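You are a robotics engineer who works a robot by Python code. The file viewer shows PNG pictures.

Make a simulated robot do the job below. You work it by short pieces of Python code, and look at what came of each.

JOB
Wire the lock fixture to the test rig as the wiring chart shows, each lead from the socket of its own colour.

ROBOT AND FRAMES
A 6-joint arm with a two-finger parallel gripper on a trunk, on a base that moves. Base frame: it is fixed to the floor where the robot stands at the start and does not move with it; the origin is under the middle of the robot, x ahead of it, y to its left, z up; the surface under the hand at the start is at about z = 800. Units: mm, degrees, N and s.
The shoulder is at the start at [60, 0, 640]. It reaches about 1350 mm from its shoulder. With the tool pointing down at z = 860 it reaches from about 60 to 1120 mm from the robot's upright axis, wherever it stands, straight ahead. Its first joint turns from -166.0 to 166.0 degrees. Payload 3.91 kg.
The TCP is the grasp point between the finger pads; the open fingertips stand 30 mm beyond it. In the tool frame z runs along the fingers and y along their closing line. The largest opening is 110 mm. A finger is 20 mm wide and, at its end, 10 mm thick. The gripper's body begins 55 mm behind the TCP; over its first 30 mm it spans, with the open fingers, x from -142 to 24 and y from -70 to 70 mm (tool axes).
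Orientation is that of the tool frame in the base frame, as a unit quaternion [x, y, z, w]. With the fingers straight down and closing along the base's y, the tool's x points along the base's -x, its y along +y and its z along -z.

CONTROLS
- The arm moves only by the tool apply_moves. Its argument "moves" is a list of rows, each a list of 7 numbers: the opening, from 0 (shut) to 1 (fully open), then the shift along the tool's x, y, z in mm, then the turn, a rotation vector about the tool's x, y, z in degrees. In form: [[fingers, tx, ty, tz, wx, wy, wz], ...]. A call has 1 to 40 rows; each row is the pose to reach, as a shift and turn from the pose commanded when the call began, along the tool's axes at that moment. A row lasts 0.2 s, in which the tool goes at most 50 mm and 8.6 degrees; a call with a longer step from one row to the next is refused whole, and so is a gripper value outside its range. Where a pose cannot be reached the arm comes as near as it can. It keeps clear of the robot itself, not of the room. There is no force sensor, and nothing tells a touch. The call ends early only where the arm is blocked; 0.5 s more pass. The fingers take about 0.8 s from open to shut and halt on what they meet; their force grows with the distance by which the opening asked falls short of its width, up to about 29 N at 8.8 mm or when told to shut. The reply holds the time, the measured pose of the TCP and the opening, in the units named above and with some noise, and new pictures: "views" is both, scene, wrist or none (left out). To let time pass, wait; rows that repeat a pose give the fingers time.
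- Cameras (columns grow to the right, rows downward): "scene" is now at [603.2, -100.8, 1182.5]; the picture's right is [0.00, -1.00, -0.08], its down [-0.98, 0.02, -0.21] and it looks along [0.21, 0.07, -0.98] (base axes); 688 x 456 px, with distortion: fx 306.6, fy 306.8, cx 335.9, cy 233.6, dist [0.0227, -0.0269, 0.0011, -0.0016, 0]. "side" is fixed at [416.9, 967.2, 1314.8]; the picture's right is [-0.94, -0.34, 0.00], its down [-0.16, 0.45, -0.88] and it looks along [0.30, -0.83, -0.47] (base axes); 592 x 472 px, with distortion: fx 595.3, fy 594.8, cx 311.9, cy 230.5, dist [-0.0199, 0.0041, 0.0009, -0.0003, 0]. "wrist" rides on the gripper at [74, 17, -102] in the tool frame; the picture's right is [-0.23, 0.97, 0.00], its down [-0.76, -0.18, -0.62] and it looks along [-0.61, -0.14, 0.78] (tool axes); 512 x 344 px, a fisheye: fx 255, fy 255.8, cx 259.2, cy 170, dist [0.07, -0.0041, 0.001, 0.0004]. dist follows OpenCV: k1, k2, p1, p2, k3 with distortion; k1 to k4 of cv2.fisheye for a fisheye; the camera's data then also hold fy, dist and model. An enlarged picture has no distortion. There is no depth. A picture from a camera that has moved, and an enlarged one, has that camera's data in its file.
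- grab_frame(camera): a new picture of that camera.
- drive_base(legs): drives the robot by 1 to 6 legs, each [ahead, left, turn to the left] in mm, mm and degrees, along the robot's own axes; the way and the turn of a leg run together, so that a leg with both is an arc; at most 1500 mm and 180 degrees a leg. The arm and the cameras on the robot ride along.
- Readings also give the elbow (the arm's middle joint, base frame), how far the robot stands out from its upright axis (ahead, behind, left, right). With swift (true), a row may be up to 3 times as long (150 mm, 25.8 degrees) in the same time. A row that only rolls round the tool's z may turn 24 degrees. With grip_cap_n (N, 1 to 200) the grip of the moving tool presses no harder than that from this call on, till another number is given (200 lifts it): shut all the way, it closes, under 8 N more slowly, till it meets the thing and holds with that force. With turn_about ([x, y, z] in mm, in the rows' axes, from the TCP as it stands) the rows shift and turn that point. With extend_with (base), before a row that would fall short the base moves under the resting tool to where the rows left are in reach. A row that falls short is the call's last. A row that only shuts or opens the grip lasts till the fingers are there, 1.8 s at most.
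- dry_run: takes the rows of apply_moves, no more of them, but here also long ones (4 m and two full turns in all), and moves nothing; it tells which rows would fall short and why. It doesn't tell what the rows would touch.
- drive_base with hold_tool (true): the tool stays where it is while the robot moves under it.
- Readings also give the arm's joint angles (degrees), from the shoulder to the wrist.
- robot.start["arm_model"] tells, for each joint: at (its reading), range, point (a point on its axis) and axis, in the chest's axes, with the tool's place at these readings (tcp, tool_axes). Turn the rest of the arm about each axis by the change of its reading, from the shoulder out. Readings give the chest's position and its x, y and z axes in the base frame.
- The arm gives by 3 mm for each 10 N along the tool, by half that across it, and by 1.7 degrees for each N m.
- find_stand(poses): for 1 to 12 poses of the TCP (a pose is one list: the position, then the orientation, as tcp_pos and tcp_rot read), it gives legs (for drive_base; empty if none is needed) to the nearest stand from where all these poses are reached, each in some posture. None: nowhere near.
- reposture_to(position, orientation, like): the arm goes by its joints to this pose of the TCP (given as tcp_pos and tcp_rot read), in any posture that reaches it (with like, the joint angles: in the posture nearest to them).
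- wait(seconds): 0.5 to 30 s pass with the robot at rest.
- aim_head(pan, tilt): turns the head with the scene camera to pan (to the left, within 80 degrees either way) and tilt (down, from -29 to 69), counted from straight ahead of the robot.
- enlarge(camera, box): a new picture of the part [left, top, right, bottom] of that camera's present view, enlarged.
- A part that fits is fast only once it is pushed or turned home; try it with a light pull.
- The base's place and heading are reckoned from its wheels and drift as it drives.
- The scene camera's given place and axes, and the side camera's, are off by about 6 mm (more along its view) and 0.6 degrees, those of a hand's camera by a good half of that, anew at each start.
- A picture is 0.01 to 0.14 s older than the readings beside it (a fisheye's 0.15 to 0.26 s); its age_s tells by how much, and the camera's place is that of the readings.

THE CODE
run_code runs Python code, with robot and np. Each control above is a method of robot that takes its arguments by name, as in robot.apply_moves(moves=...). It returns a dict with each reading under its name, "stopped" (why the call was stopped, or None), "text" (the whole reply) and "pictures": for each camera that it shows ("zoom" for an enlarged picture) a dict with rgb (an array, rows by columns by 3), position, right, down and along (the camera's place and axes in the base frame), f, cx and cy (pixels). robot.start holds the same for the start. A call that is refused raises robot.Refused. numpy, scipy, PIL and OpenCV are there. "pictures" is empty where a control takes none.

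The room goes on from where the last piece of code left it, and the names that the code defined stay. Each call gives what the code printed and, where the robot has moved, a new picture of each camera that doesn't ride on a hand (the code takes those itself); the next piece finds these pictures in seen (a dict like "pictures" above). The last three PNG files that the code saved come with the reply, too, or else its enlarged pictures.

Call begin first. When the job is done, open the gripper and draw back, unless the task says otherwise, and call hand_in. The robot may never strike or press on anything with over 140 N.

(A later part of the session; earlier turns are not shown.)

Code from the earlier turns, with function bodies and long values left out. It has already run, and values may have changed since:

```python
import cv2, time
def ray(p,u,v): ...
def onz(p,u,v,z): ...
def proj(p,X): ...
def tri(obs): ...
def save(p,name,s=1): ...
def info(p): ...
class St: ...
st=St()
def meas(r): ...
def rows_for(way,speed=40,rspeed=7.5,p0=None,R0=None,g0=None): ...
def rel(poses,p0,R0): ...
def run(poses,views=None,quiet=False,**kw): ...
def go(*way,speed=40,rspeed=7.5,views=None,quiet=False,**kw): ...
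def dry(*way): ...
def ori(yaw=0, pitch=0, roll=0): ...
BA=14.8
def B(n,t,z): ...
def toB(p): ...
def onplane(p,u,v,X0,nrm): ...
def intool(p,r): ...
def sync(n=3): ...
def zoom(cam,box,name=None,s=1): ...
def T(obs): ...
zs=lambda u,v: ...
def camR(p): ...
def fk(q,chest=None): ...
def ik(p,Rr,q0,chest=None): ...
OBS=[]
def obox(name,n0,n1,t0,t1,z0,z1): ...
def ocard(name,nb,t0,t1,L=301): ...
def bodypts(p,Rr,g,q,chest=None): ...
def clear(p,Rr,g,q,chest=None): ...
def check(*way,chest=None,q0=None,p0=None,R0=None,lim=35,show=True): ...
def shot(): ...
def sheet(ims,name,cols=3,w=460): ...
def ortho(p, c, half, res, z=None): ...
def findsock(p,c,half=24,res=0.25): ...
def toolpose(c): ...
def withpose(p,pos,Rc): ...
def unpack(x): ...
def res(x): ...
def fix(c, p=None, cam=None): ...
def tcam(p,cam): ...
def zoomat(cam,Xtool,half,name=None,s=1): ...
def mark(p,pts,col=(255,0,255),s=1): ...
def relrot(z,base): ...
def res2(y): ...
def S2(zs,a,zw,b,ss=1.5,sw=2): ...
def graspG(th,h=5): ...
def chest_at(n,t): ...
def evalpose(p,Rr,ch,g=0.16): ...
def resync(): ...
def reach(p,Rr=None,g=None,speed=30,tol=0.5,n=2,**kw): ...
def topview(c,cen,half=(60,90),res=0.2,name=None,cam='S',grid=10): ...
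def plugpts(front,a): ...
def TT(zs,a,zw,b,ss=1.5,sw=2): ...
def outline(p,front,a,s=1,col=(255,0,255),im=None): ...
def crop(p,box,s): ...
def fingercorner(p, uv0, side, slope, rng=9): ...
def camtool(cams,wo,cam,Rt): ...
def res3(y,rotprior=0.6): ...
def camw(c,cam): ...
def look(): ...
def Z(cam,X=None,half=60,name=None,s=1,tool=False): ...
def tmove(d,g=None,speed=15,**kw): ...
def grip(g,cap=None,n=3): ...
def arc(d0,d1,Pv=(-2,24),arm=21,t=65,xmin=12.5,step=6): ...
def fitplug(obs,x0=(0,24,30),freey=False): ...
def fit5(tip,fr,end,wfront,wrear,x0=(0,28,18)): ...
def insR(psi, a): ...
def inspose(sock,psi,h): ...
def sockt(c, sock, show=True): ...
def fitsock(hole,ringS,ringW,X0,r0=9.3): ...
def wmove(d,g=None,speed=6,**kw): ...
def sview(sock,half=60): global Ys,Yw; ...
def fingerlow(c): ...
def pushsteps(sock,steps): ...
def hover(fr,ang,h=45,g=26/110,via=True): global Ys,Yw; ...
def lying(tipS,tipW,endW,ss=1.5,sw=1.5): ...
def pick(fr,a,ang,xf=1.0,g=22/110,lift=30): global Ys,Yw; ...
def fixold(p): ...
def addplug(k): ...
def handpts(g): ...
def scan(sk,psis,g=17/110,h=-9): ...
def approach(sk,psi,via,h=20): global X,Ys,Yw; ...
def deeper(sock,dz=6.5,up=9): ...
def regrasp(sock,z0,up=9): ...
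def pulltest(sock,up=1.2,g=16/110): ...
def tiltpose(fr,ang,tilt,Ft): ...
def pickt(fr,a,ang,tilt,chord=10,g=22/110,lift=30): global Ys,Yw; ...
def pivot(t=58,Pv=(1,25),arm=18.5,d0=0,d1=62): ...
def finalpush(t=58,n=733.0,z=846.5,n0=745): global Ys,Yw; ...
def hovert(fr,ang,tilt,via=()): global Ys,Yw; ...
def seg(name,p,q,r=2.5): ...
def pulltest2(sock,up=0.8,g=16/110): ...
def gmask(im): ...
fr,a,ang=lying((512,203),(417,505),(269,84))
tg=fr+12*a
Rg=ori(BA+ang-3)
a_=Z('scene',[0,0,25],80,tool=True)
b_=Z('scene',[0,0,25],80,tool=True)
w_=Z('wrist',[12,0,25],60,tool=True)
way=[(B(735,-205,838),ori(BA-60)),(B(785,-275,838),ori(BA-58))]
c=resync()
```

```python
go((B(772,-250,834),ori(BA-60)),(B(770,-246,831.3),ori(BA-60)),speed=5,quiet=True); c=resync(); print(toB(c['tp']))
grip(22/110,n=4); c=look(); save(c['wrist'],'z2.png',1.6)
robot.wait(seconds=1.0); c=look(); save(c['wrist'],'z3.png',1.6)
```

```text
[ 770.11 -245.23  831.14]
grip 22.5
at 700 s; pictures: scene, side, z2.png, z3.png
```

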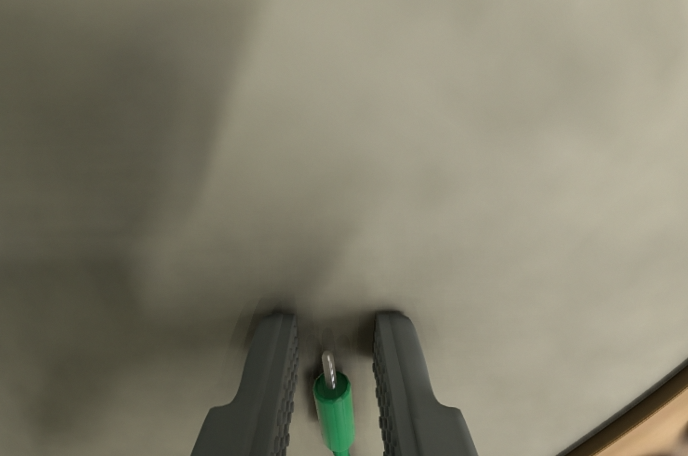

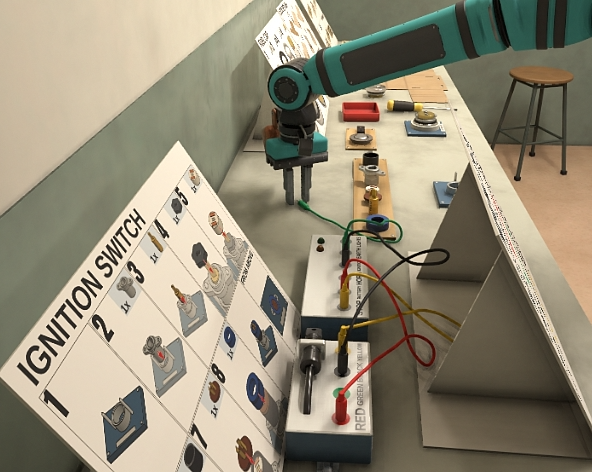

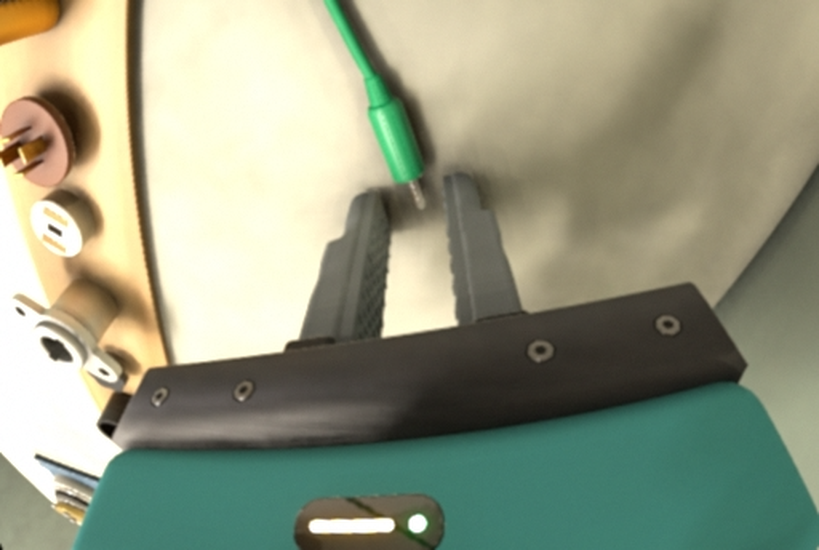

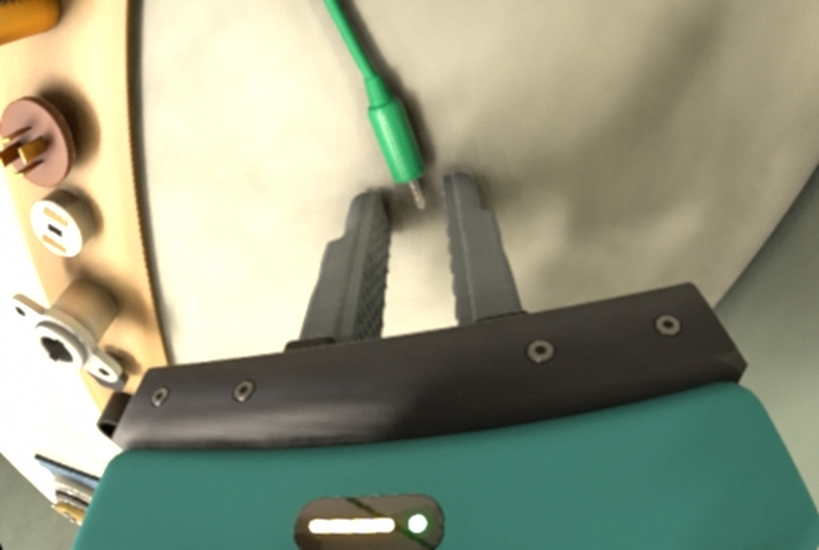

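```python
wmove([0,0,20],speed=8)
c=hover(B(764,-233,806),-55,h=40,g=24/110,via=False)
```

```text
clear [('finger-bench', 31)] jmargin [161.  99.  54. 164.  43. 132.] ikerr 0.0 qend [ 2. 15.  0. 93.  0. 72. 38.] min|pitch| 71.0
at 703 s; pictures: scene, side, z2.png, z3.png
```

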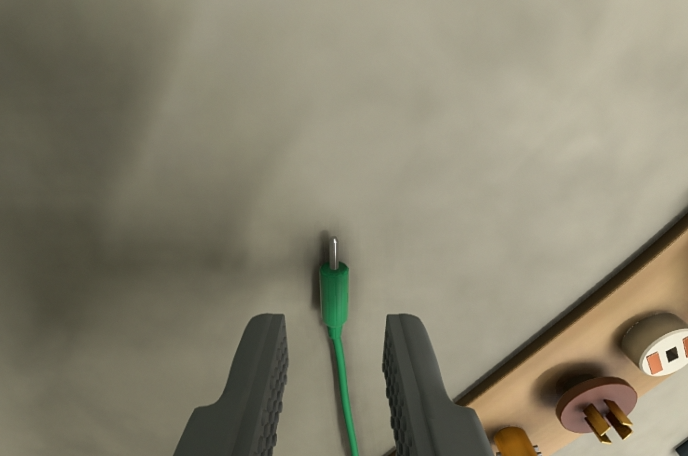

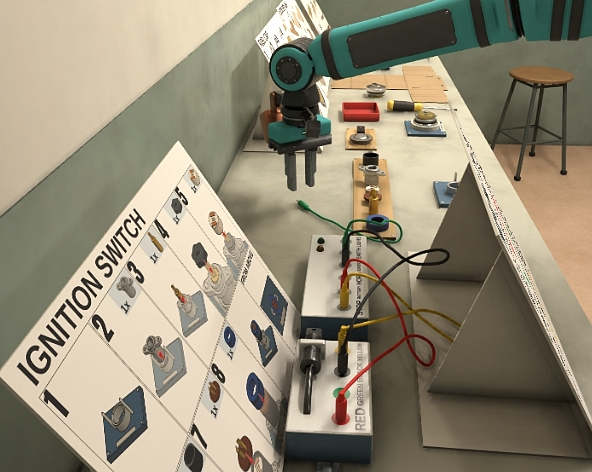

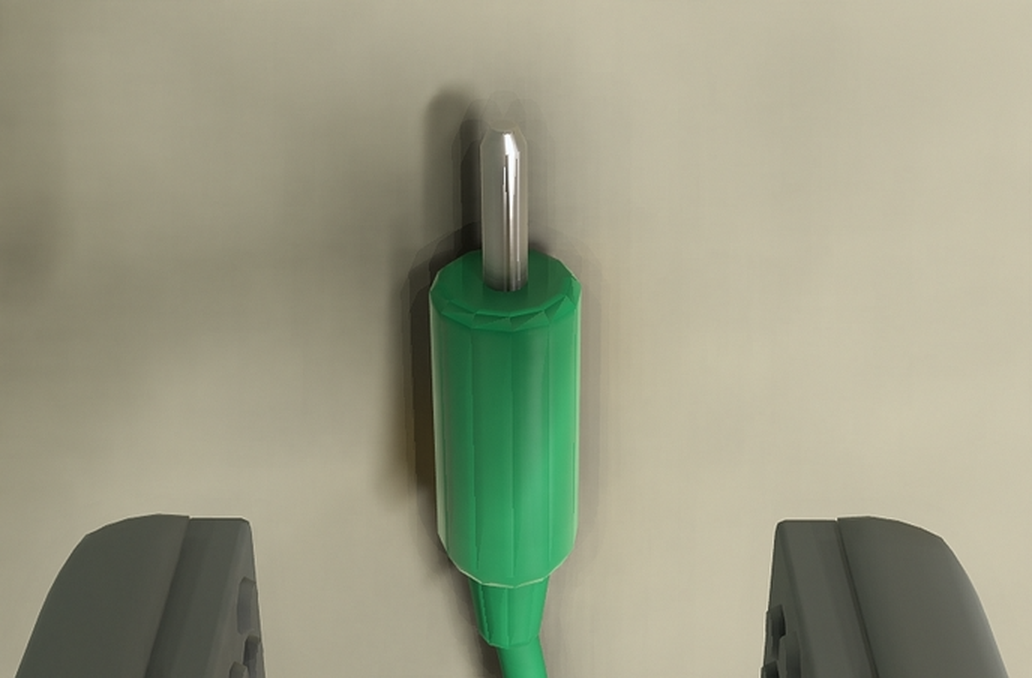

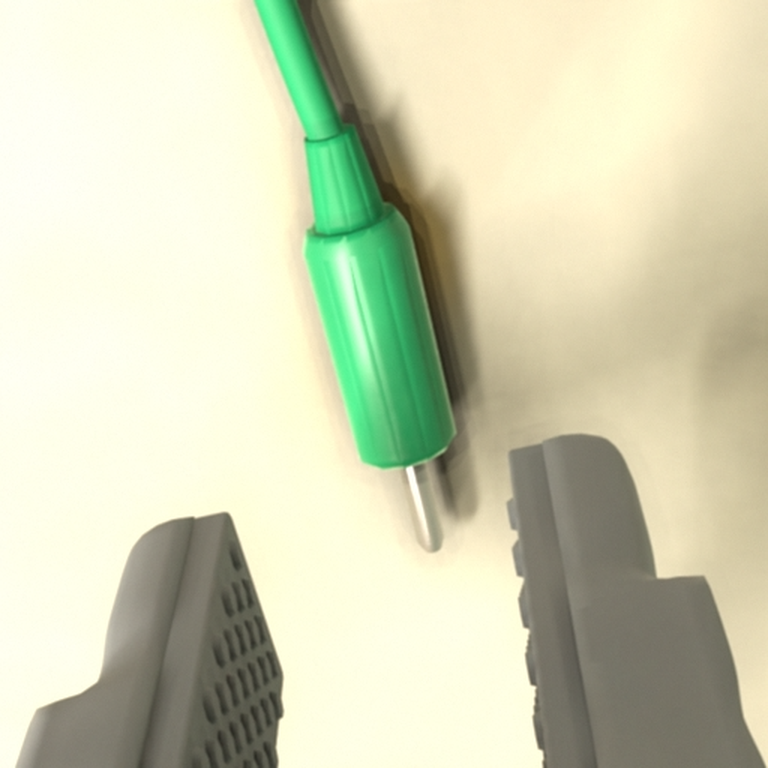

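```python
fr,a,ang=lying((502,125),(432,548),(326,133))
pick(fr,a,ang,xf=0.5,lift=25)
```

```text
tip [ 771.84 -242.63  805.5 ] [0.2, 0.2] len 49.6 ang -54.7
t 705.7 pos [798.6 -28.9 831.4] err [ 1.36 -0.65  1.4 ] rot err [ 0.07 -0.15  0.15] grip 21.8 j [2.2, 15.9, 0.0, 95.6, 0.1, 68.1, 37.5]
grip 11.1
11.1
at 710 s; pictures: scene, side, z1.png
```

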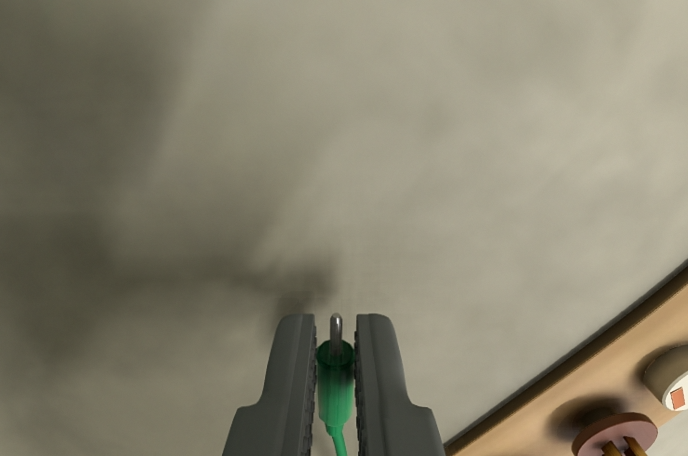

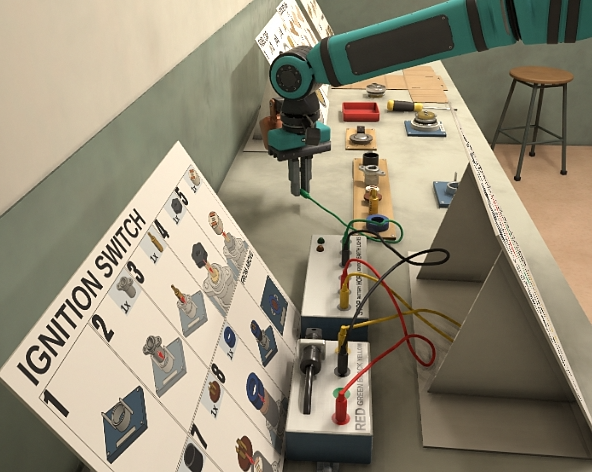

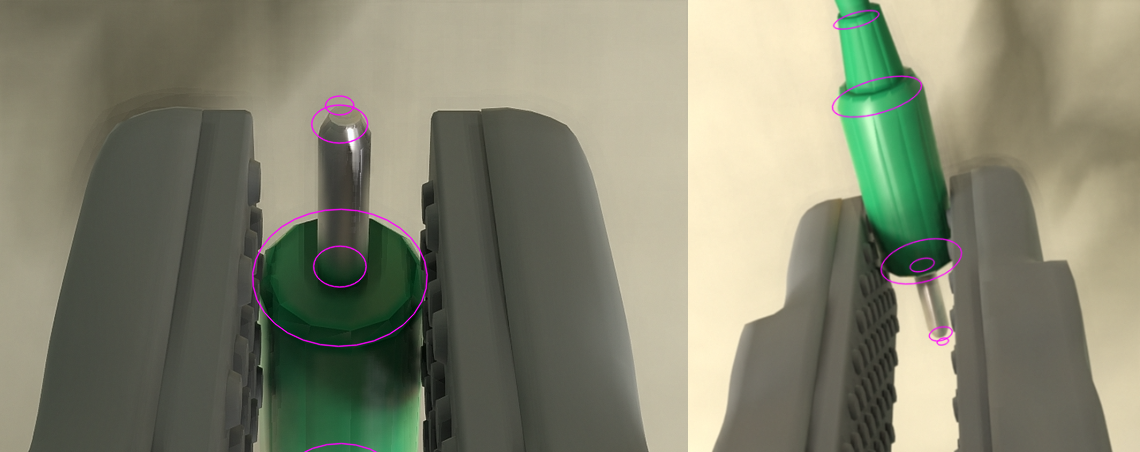

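```python
p=st.p.copy(); p[2]=831.5
go((p,None),speed=6,quiet=True); c=resync(); print(toB(c['tp']))
grip(18/110,n=3)
p=st.p+st.R.apply([2.0,0,0]); p[2]=830.3
go((p,None),speed=2,quiet=True); c=look(); print(toB(c['tp']),st.R.inv().apply(c['tp']-p)); a0=Z('scene',[-2,0,25],80,tool=True)
grip(0,10,6); wmove([0,0,25],speed=8); c=resync(); print(c['w'])
Ys=Z('scene',[-2,0,25],80,tool=True); Yw=Z('wrist',[5,0,25],55,tool=True)
F0=np.array([-0.5,0,24.5]); A_=outline(Ys['tool'],F0,[-1,0,0],1); B_=cv2.resize(outline(Yw['tool'],F0,[-1,0,0],1),(452,452)); save(np.hstack([A_,B_]),'z1.png')
```

```text
[ 763.22 -231.32  831.09]
grip 17.9
[ 761.44 -231.11  830.35] [-0.8  -1.33 -0.05]
grip 2.5
2.5
at 718 s; pictures: scene, side, z1.png
```

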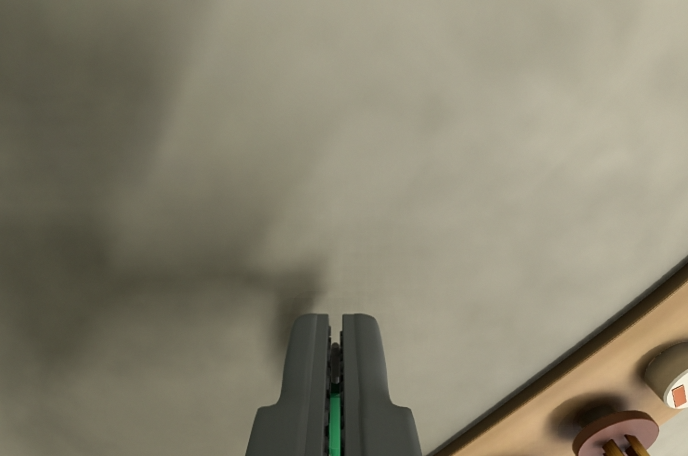

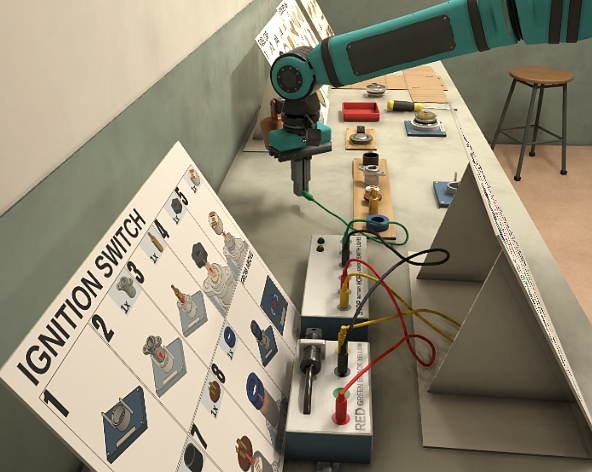

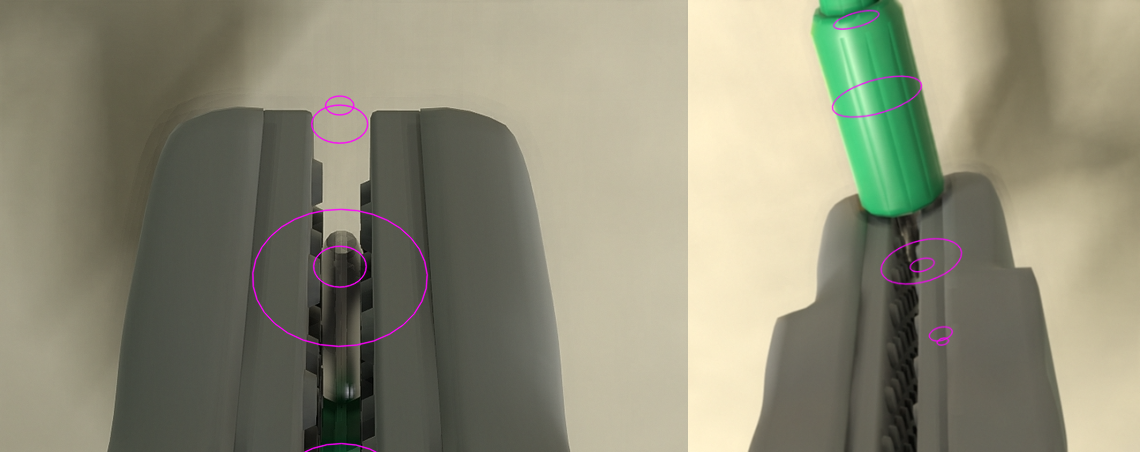

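```python
go((B(790,-275,842),ori(BA-56)),speed=8,quiet=True); c=resync(); print(c['w'])
go((B(770,-245,834),ori(BA-56)),(B(766,-239,830.8),ori(BA-56)),speed=5,quiet=True); c=resync(); print(toB(c['tp']))
grip(22/110,n=4); robot.wait(seconds=1.0); c=look(); save(c['wrist'],'z1.png',1.6)
wmove([0,0,20],speed=8)
c=hover(B(758,-227,806),-55,h=40,g=24/110,via=False)
```

```text
2.5
[ 766.89 -239.7   831.  ]
grip 21.4
clear [('finger-bench', 31)] jmargin [162.  98.  53. 164.  43. 134.] ikerr 0.0 qend [ 2. 14.  0. 94.  0. 72. 38.] min|pitch| 71.0
at 729 s; pictures: scene, side, z1.png, z2.png, z3.png
```

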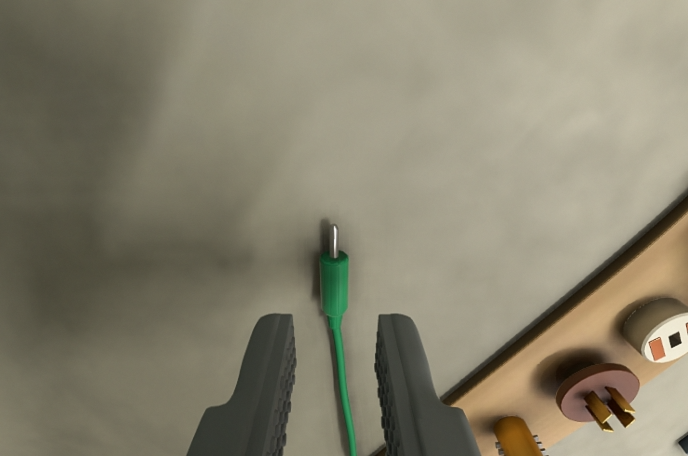

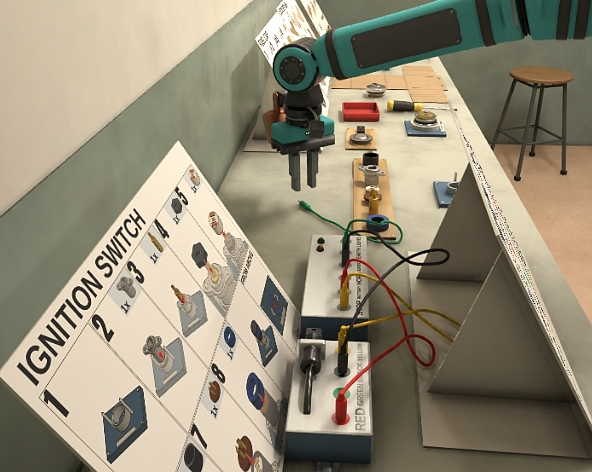

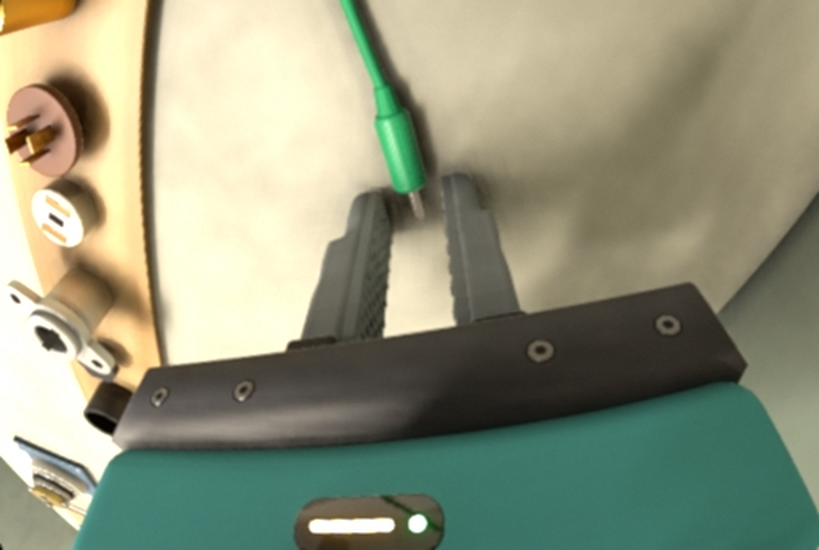

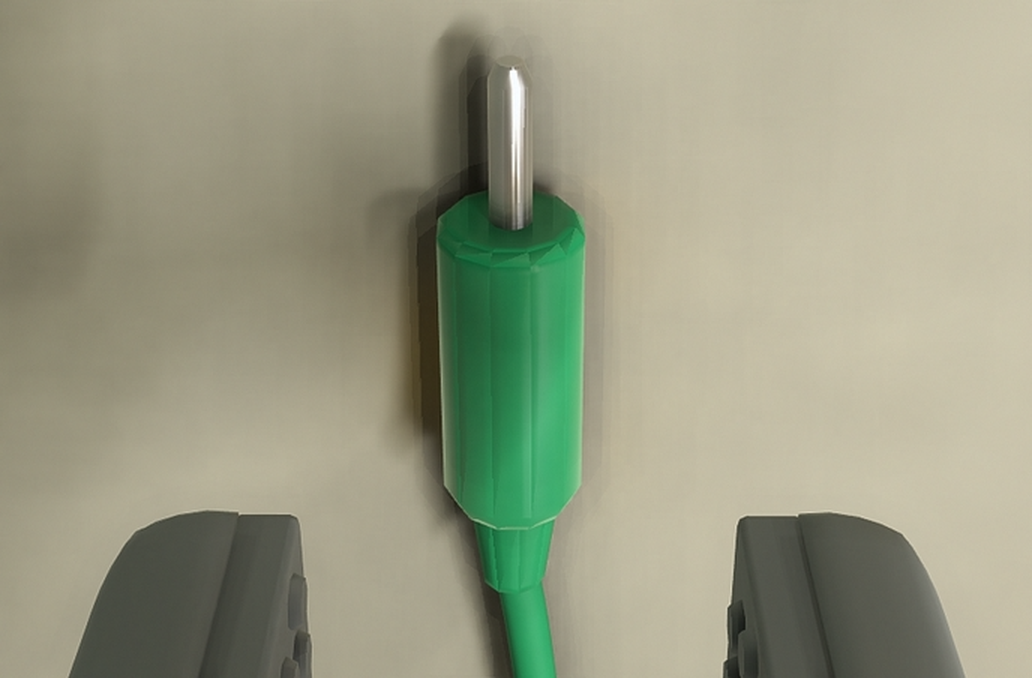

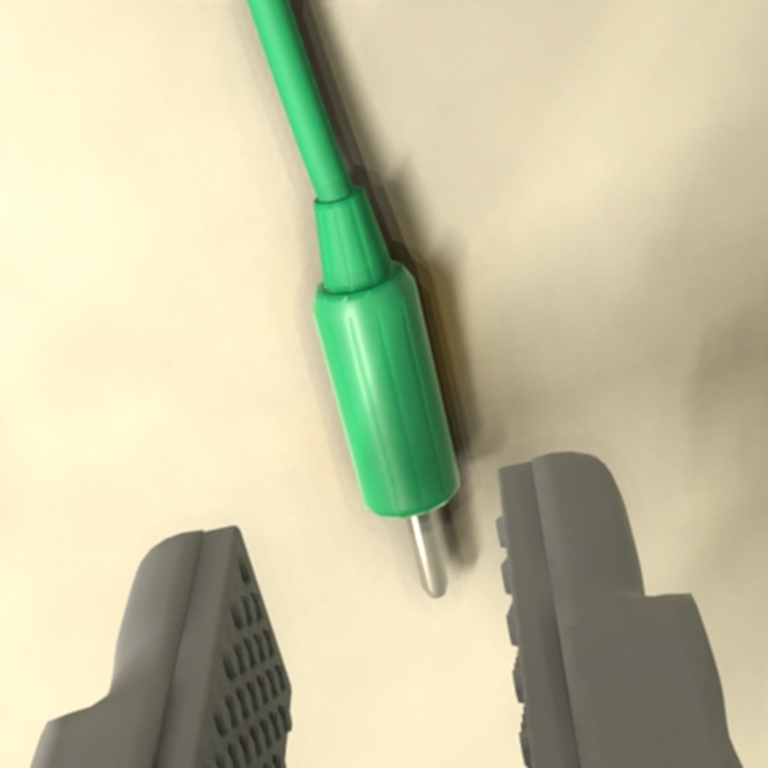

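```python
fr,a,ang=lying((510,61),(436,594),(339,193))
pick(fr,a,ang,xf=2.0,lift=25)
```

```text
tip [ 768.7  -242.06  805.88] [0.1, 0.1] len 49.7 ang -55.2
t 732.3 pos [793.4 -27.5 829.9] err [ 0.39 -0.08 -0.48] rot err [ 0.04  0.11 -0.26] grip 21.8 j [2.1, 15.6, 0.0, 96.1, 0.0, 68.1, 38.6]
grip 11.0
11.0
at 736 s; pictures: scene, side, z1.png
```

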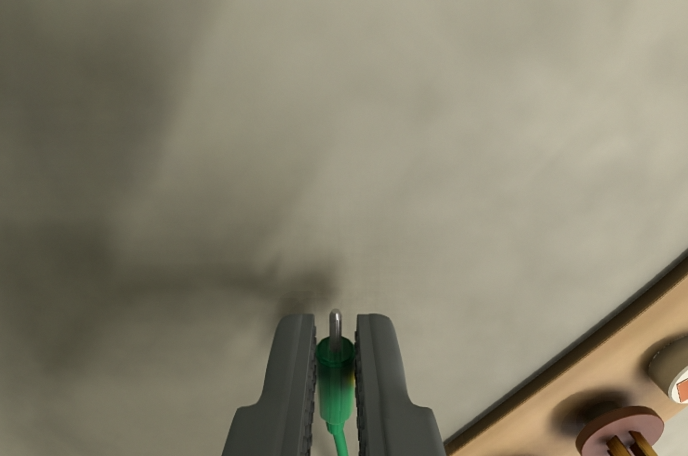

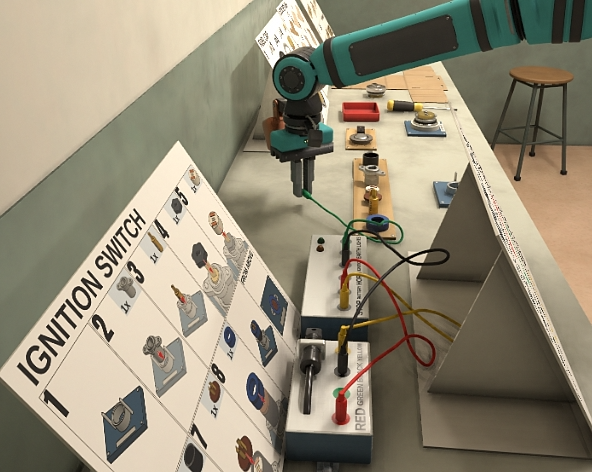

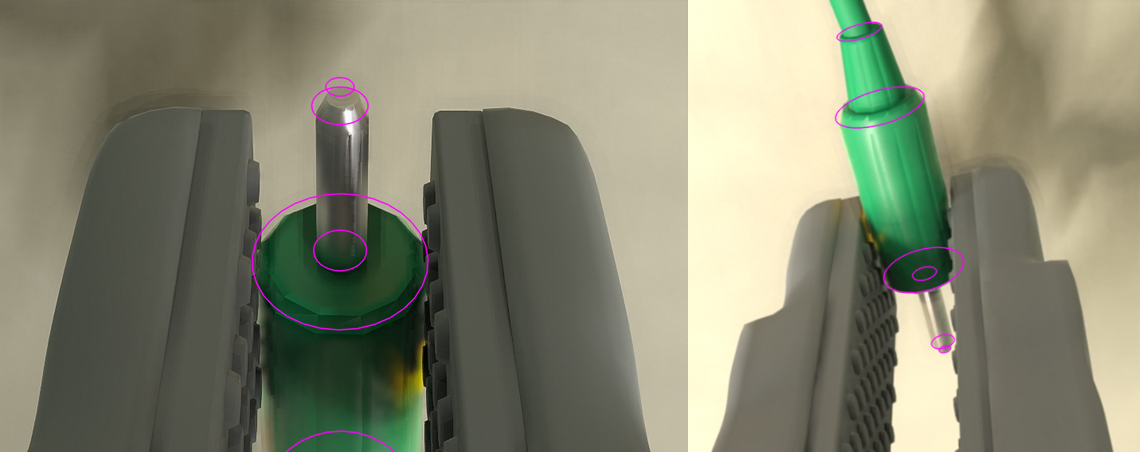

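```python
grip(0,18,2)
way=[(B(770,-200,930),ori(BA-52)),(B(775,-90,1010),ori(BA-30)),(B(770,10,1010),ori(BA-8))]
w,Q=check(*way)
go(*way,speed=15,quiet=True); c=resync(); print(c['w'])
z=zoom('side',[240,120,470,320],'z1.png',1.3); save(c['wrist'],'z3.png',1.6)
```

```text
grip 10.9
clear [] jmargin [147.  95.  54. 164.  29. 133.] ikerr 0.0 qend [-17.  11.   0.  83.  -0.  85.  10.] min|pitch| 72.0
10.9
at 744 s; pictures: scene, side, z1.png, z3.png
```

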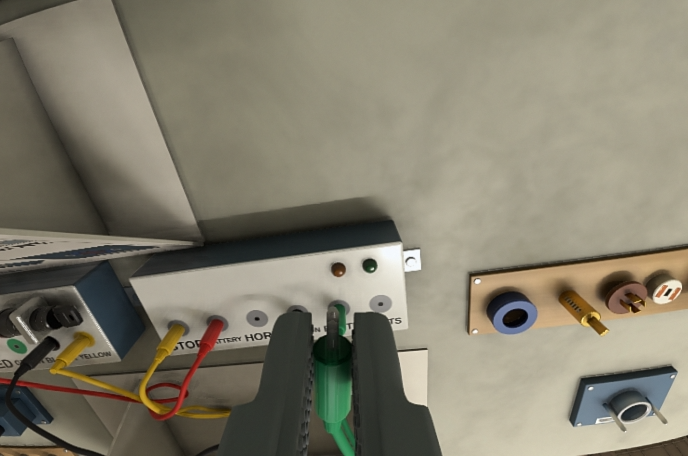

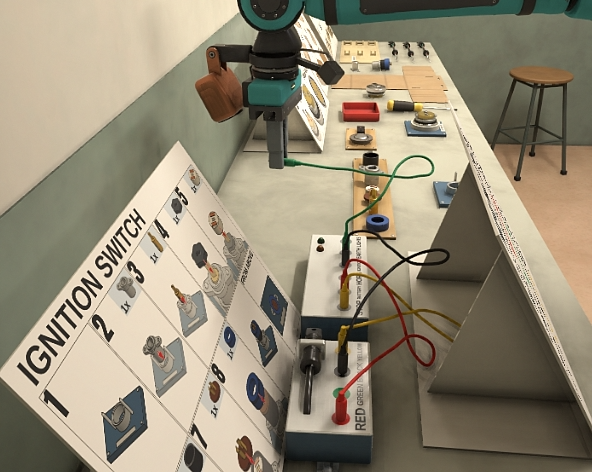

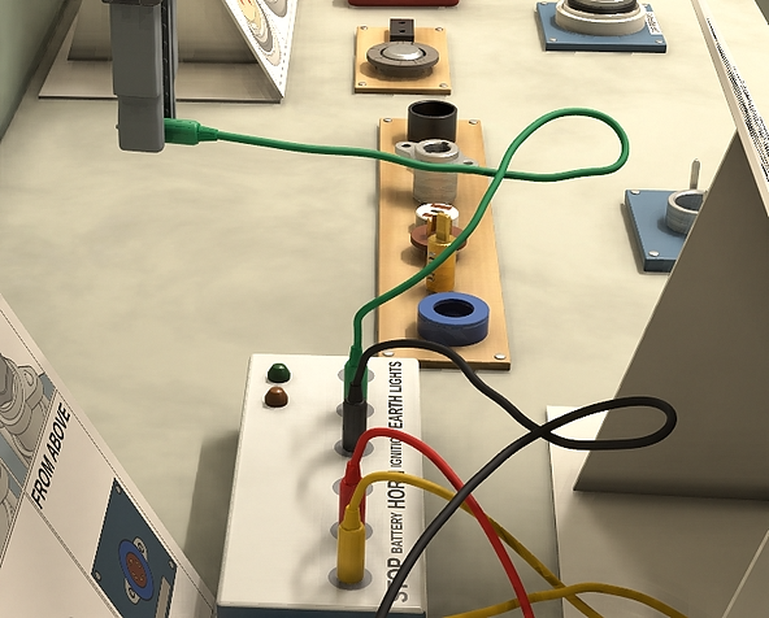

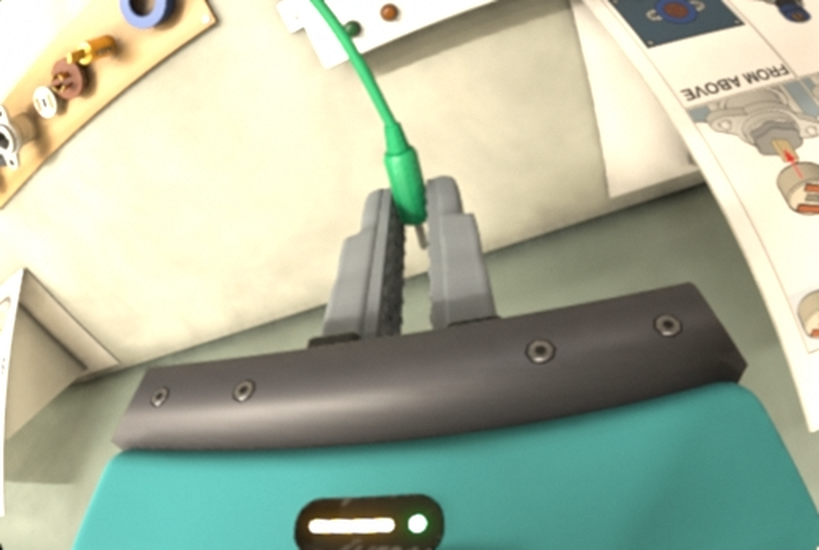

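```python
way=[(B(752,46,970),ori(BA)),(B(748,46,895),ori(BA))]
w,Q=check(*way)
go(way[0],speed=12,quiet=True); c=resync(); z1=zoom('side',[260,130,480,320])
go(way[1],speed=12,quiet=True); c=resync(); print(c['w'])
z2=zoom('side',[260,130,480,320]); sheet([z1['rgb'],z2['rgb']],'z1.png',2,620)
Ys=Z('scene',[-2,0,25],80,tool=True); Yw=Z('wrist',[5,0,25],55,tool=True)
F0=np.array([-1.7,0,24.2]); A_=outline(Ys['tool'],F0,[-1,0,0],1); B_=cv2.resize(outline(Yw['tool'],F0,[-1,0,0],1),(452,452)); save(np.hstack([A_,B_]),'z2.png')
save(c['wrist'],'z3.png',1.6)
```

```text
clear [('finger-rig', 26), ('finger-lamps', 28)] jmargin [144.  94.  51. 164.  31. 164.] ikerr 0.0 qend [-20.  10.   0.  96.   0.  73.   5.] min|pitch| 73.0
10.9
at 749 s; pictures: scene, side, z1.png, z2.png, z3.png
```

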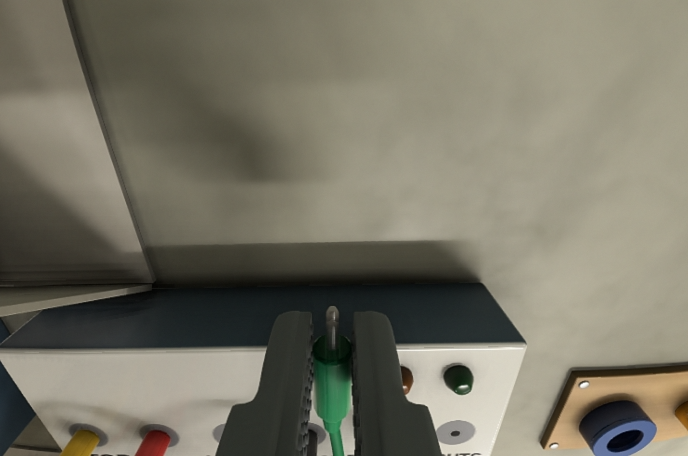

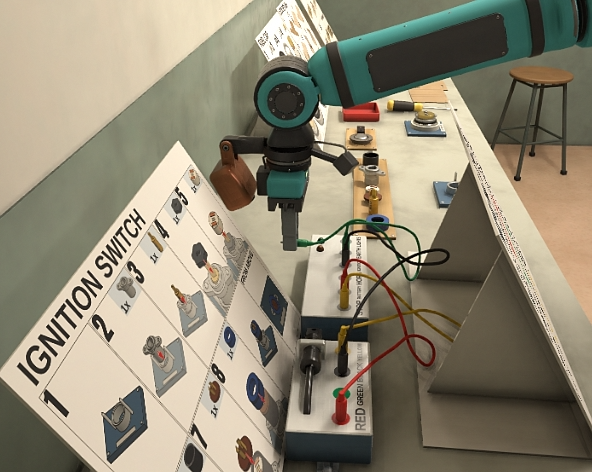

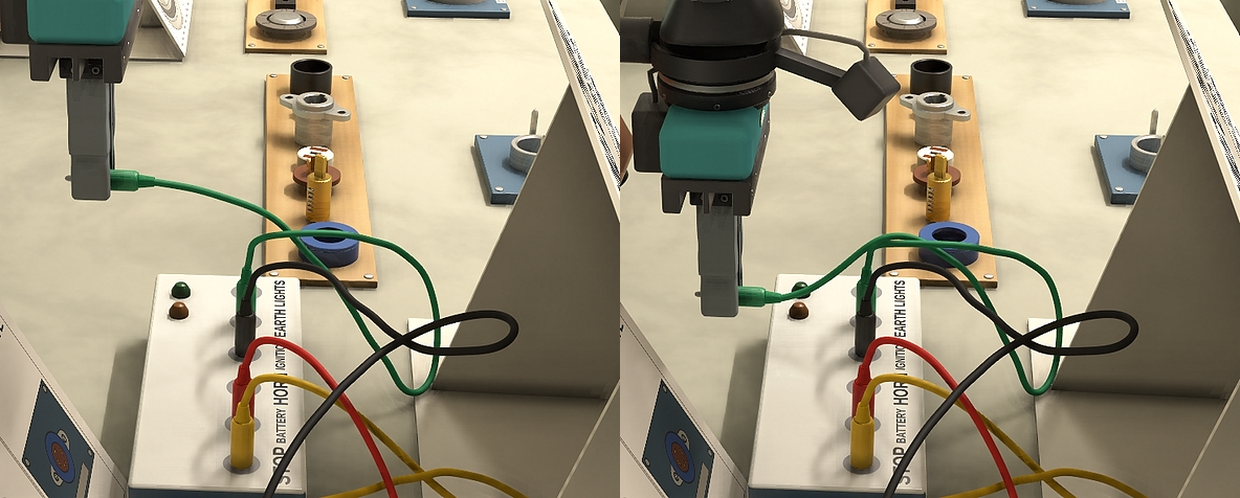

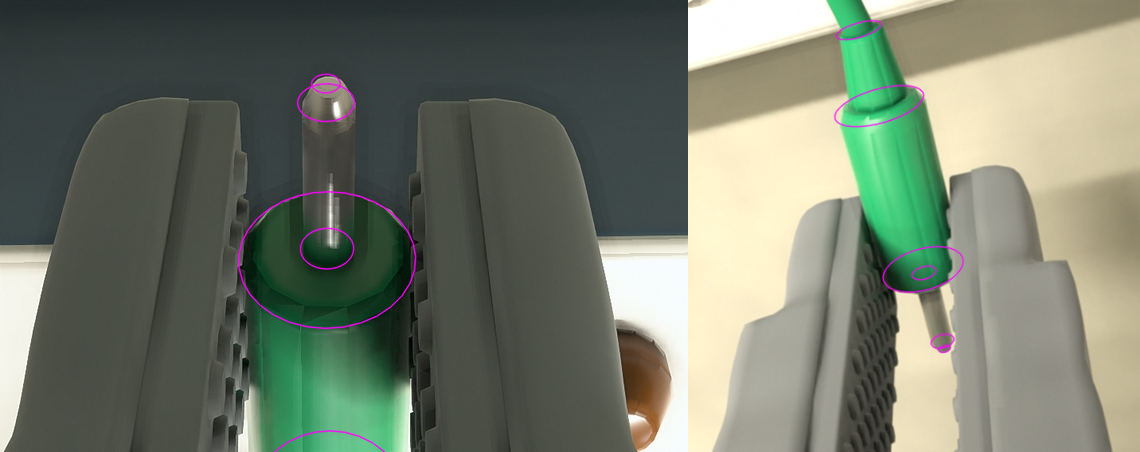

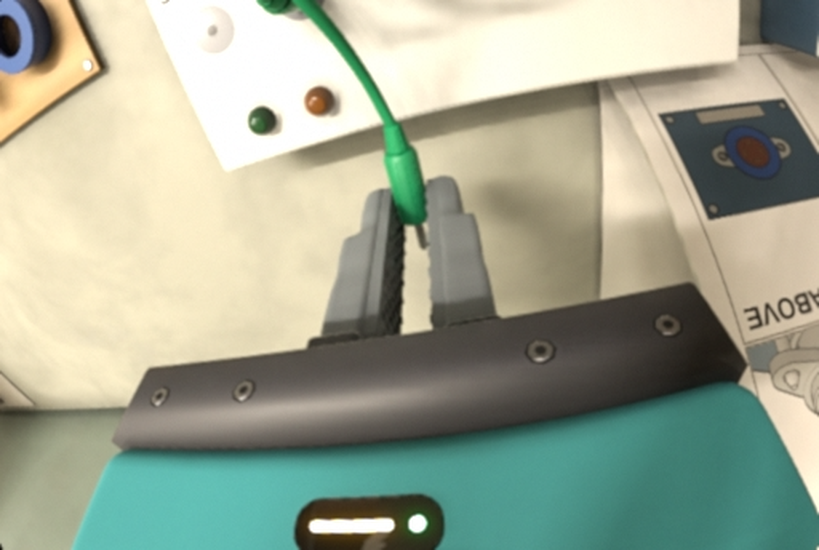

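```python
pivot(t=48,Pv=(1.6,24.7),arm=18.5,d0=0,d1=66)
z=zoom('side',[255,195,445,320],'z1.png',1.3)
```

```text
arc end [738.25  48.81 854.53] cmd [737.11  48.   854.44]
at 755 s; pictures: scene, side, z1.png
```

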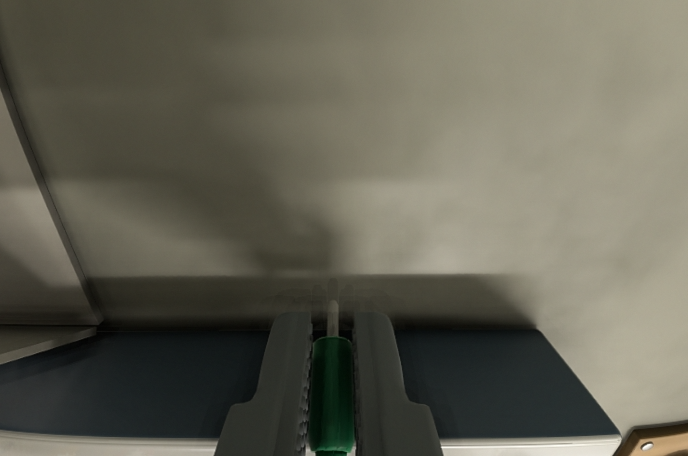

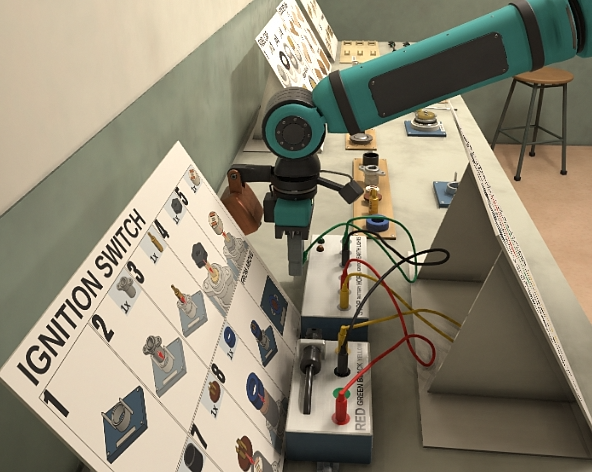

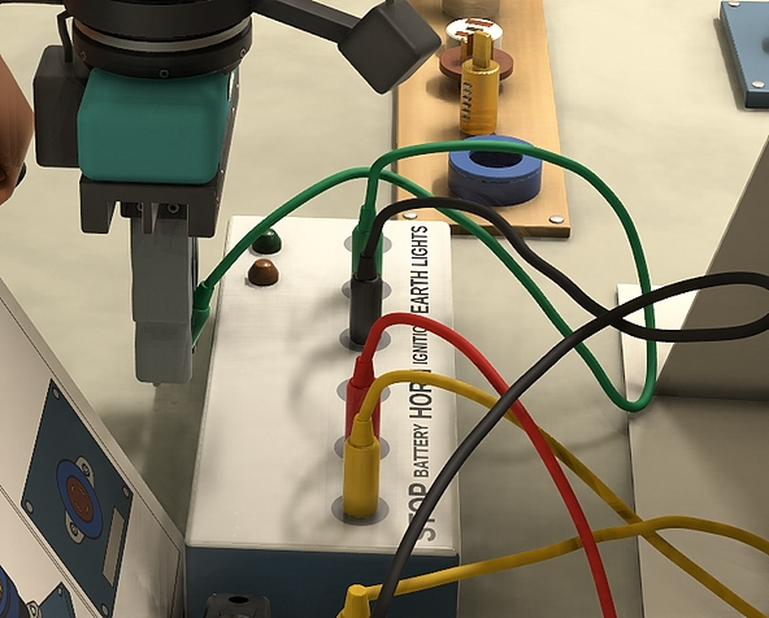

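```python
finalpush(t=48,n0=743.5)
```

```text
push end [733.61  48.36 846.35]
10.9
at 762 s; pictures: scene, side, z2.png, z3.png
```

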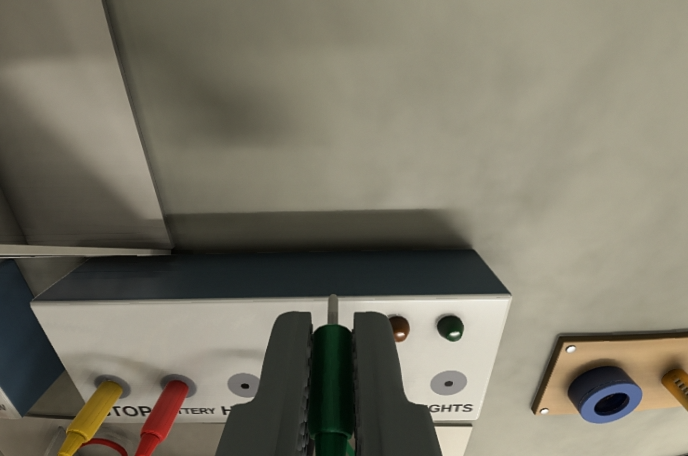

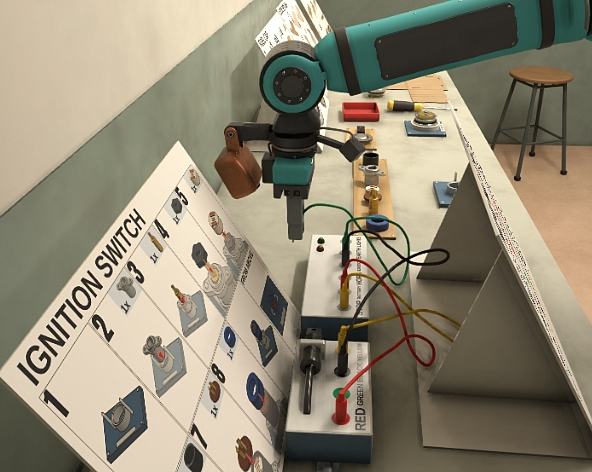

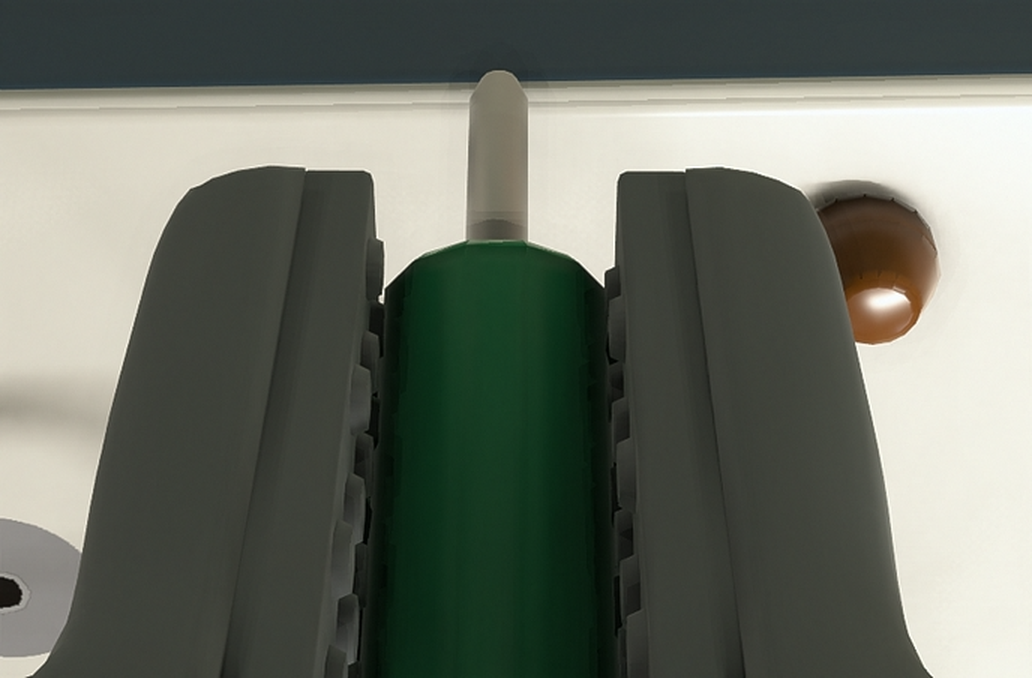

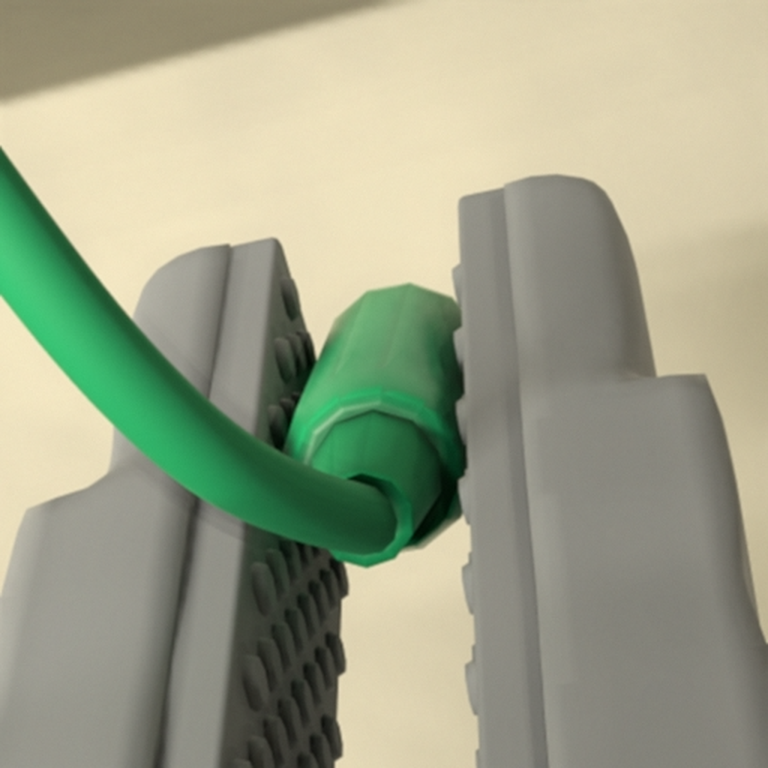

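```python
F,a=fit5((498,70),(497,240),(366,520),(401,284),None); print(F,a)
OBS[:]=[o for o in OBS if o[0]!='redcable']
scan('G',[0,20,35,45,55,65,75,90],g=16/110)
```

```text
front [-1.66 -0.06 29.36] theta 16.3 ay -0.006 res 0.09
[-1.66 -0.06 29.36] [-0.28 -0.01  0.96]
0 [('head-igncard', -4), ('finger-plugR', 6), ('finger-plugK', 6), ('finger-cyl', 13), ('finger-cyltop', 14), ('finger-tail', 20), ('finger-bracket', 30)]
20 [('head-igncard', 0), ('finger-plugR', 3), ('finger-plugK', 6), ('finger-cyltop', 10), ('finger-cyl', 10), ('finger-tail', 14)]
35 [('finger-plugR', 0), ('finger-plugK', 9), ('head-igncard', 11), ('finger-tail', 11), ('finger-cyltop', 13), ('finger-cyl', 14)]
45 [('finger-plugR', 0), ('finger-plugK', 10), ('finger-tail', 10), ('finger-cyltop', 14), ('finger-cyl', 15), ('head-igncard', 21)]
55 [('finger-plugR', 3), ('finger-tail', 10), ('finger-plugK', 11), ('finger-cyltop', 15), ('finger-cyl', 16), ('forearm-chart', 28)]
65 [('finger-plugR', 8), ('finger-tail', 10), ('finger-plugK', 13), ('finger-cyl', 15), ('finger-cyltop', 15), ('forearm-chart', 26)]
75 [('finger-plugR', 10), ('finger-tail', 10), ('finger-cyl', 14), ('finger-plugK', 17), ('finger-cyltop', 17), ('forearm-chart', 23)]
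90 [('finger-plugR', 11), ('finger-tail', 13), ('finger-cyl', 15), ('finger-cyltop', 18), ('finger-plugK', 19), ('forearm-chart', 19)]
at 762 s; pictures: z1.png
```

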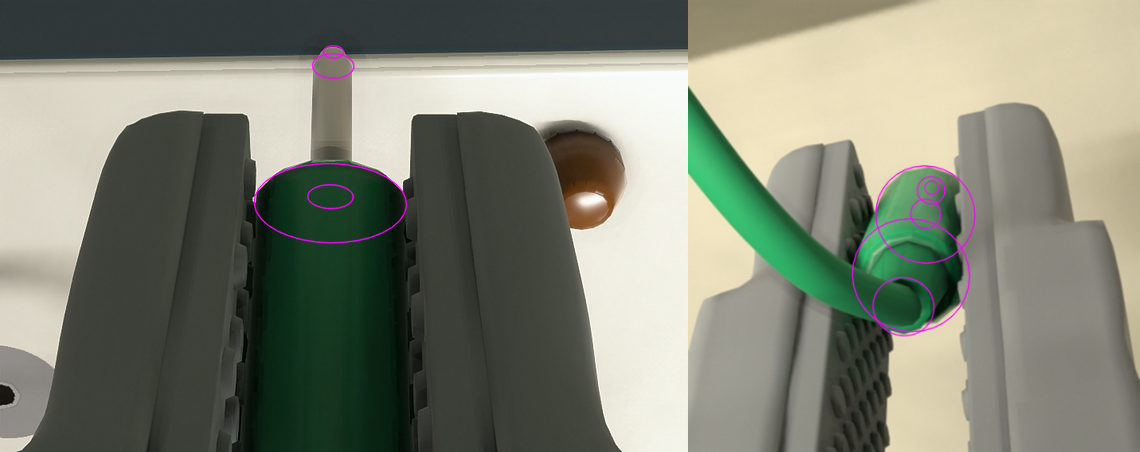

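```python
way=[(B(730,40,1000),ori(BA)),(B(700,40,1080),ori(BA+10)),(B(680,130,1080),ori(BA+35))]
w,Q=check(*way)
ims=[]
for wp in way:
    go(wp,speed=15,rspeed=5,quiet=True); ims.append(zoom('side',[260,60,500,340])['rgb'])
c=resync(); print(c['w']); sheet(ims,'z1.png',3,460)
```

```text
clear [] jmargin [136.  88.  53. 164.  24. 150.] ikerr 0.0 qend [-28.   4.   0.  84.   0.  91. -22.] min|pitch| 77.0
10.9
at 768 s; pictures: scene, side, z1.png
```

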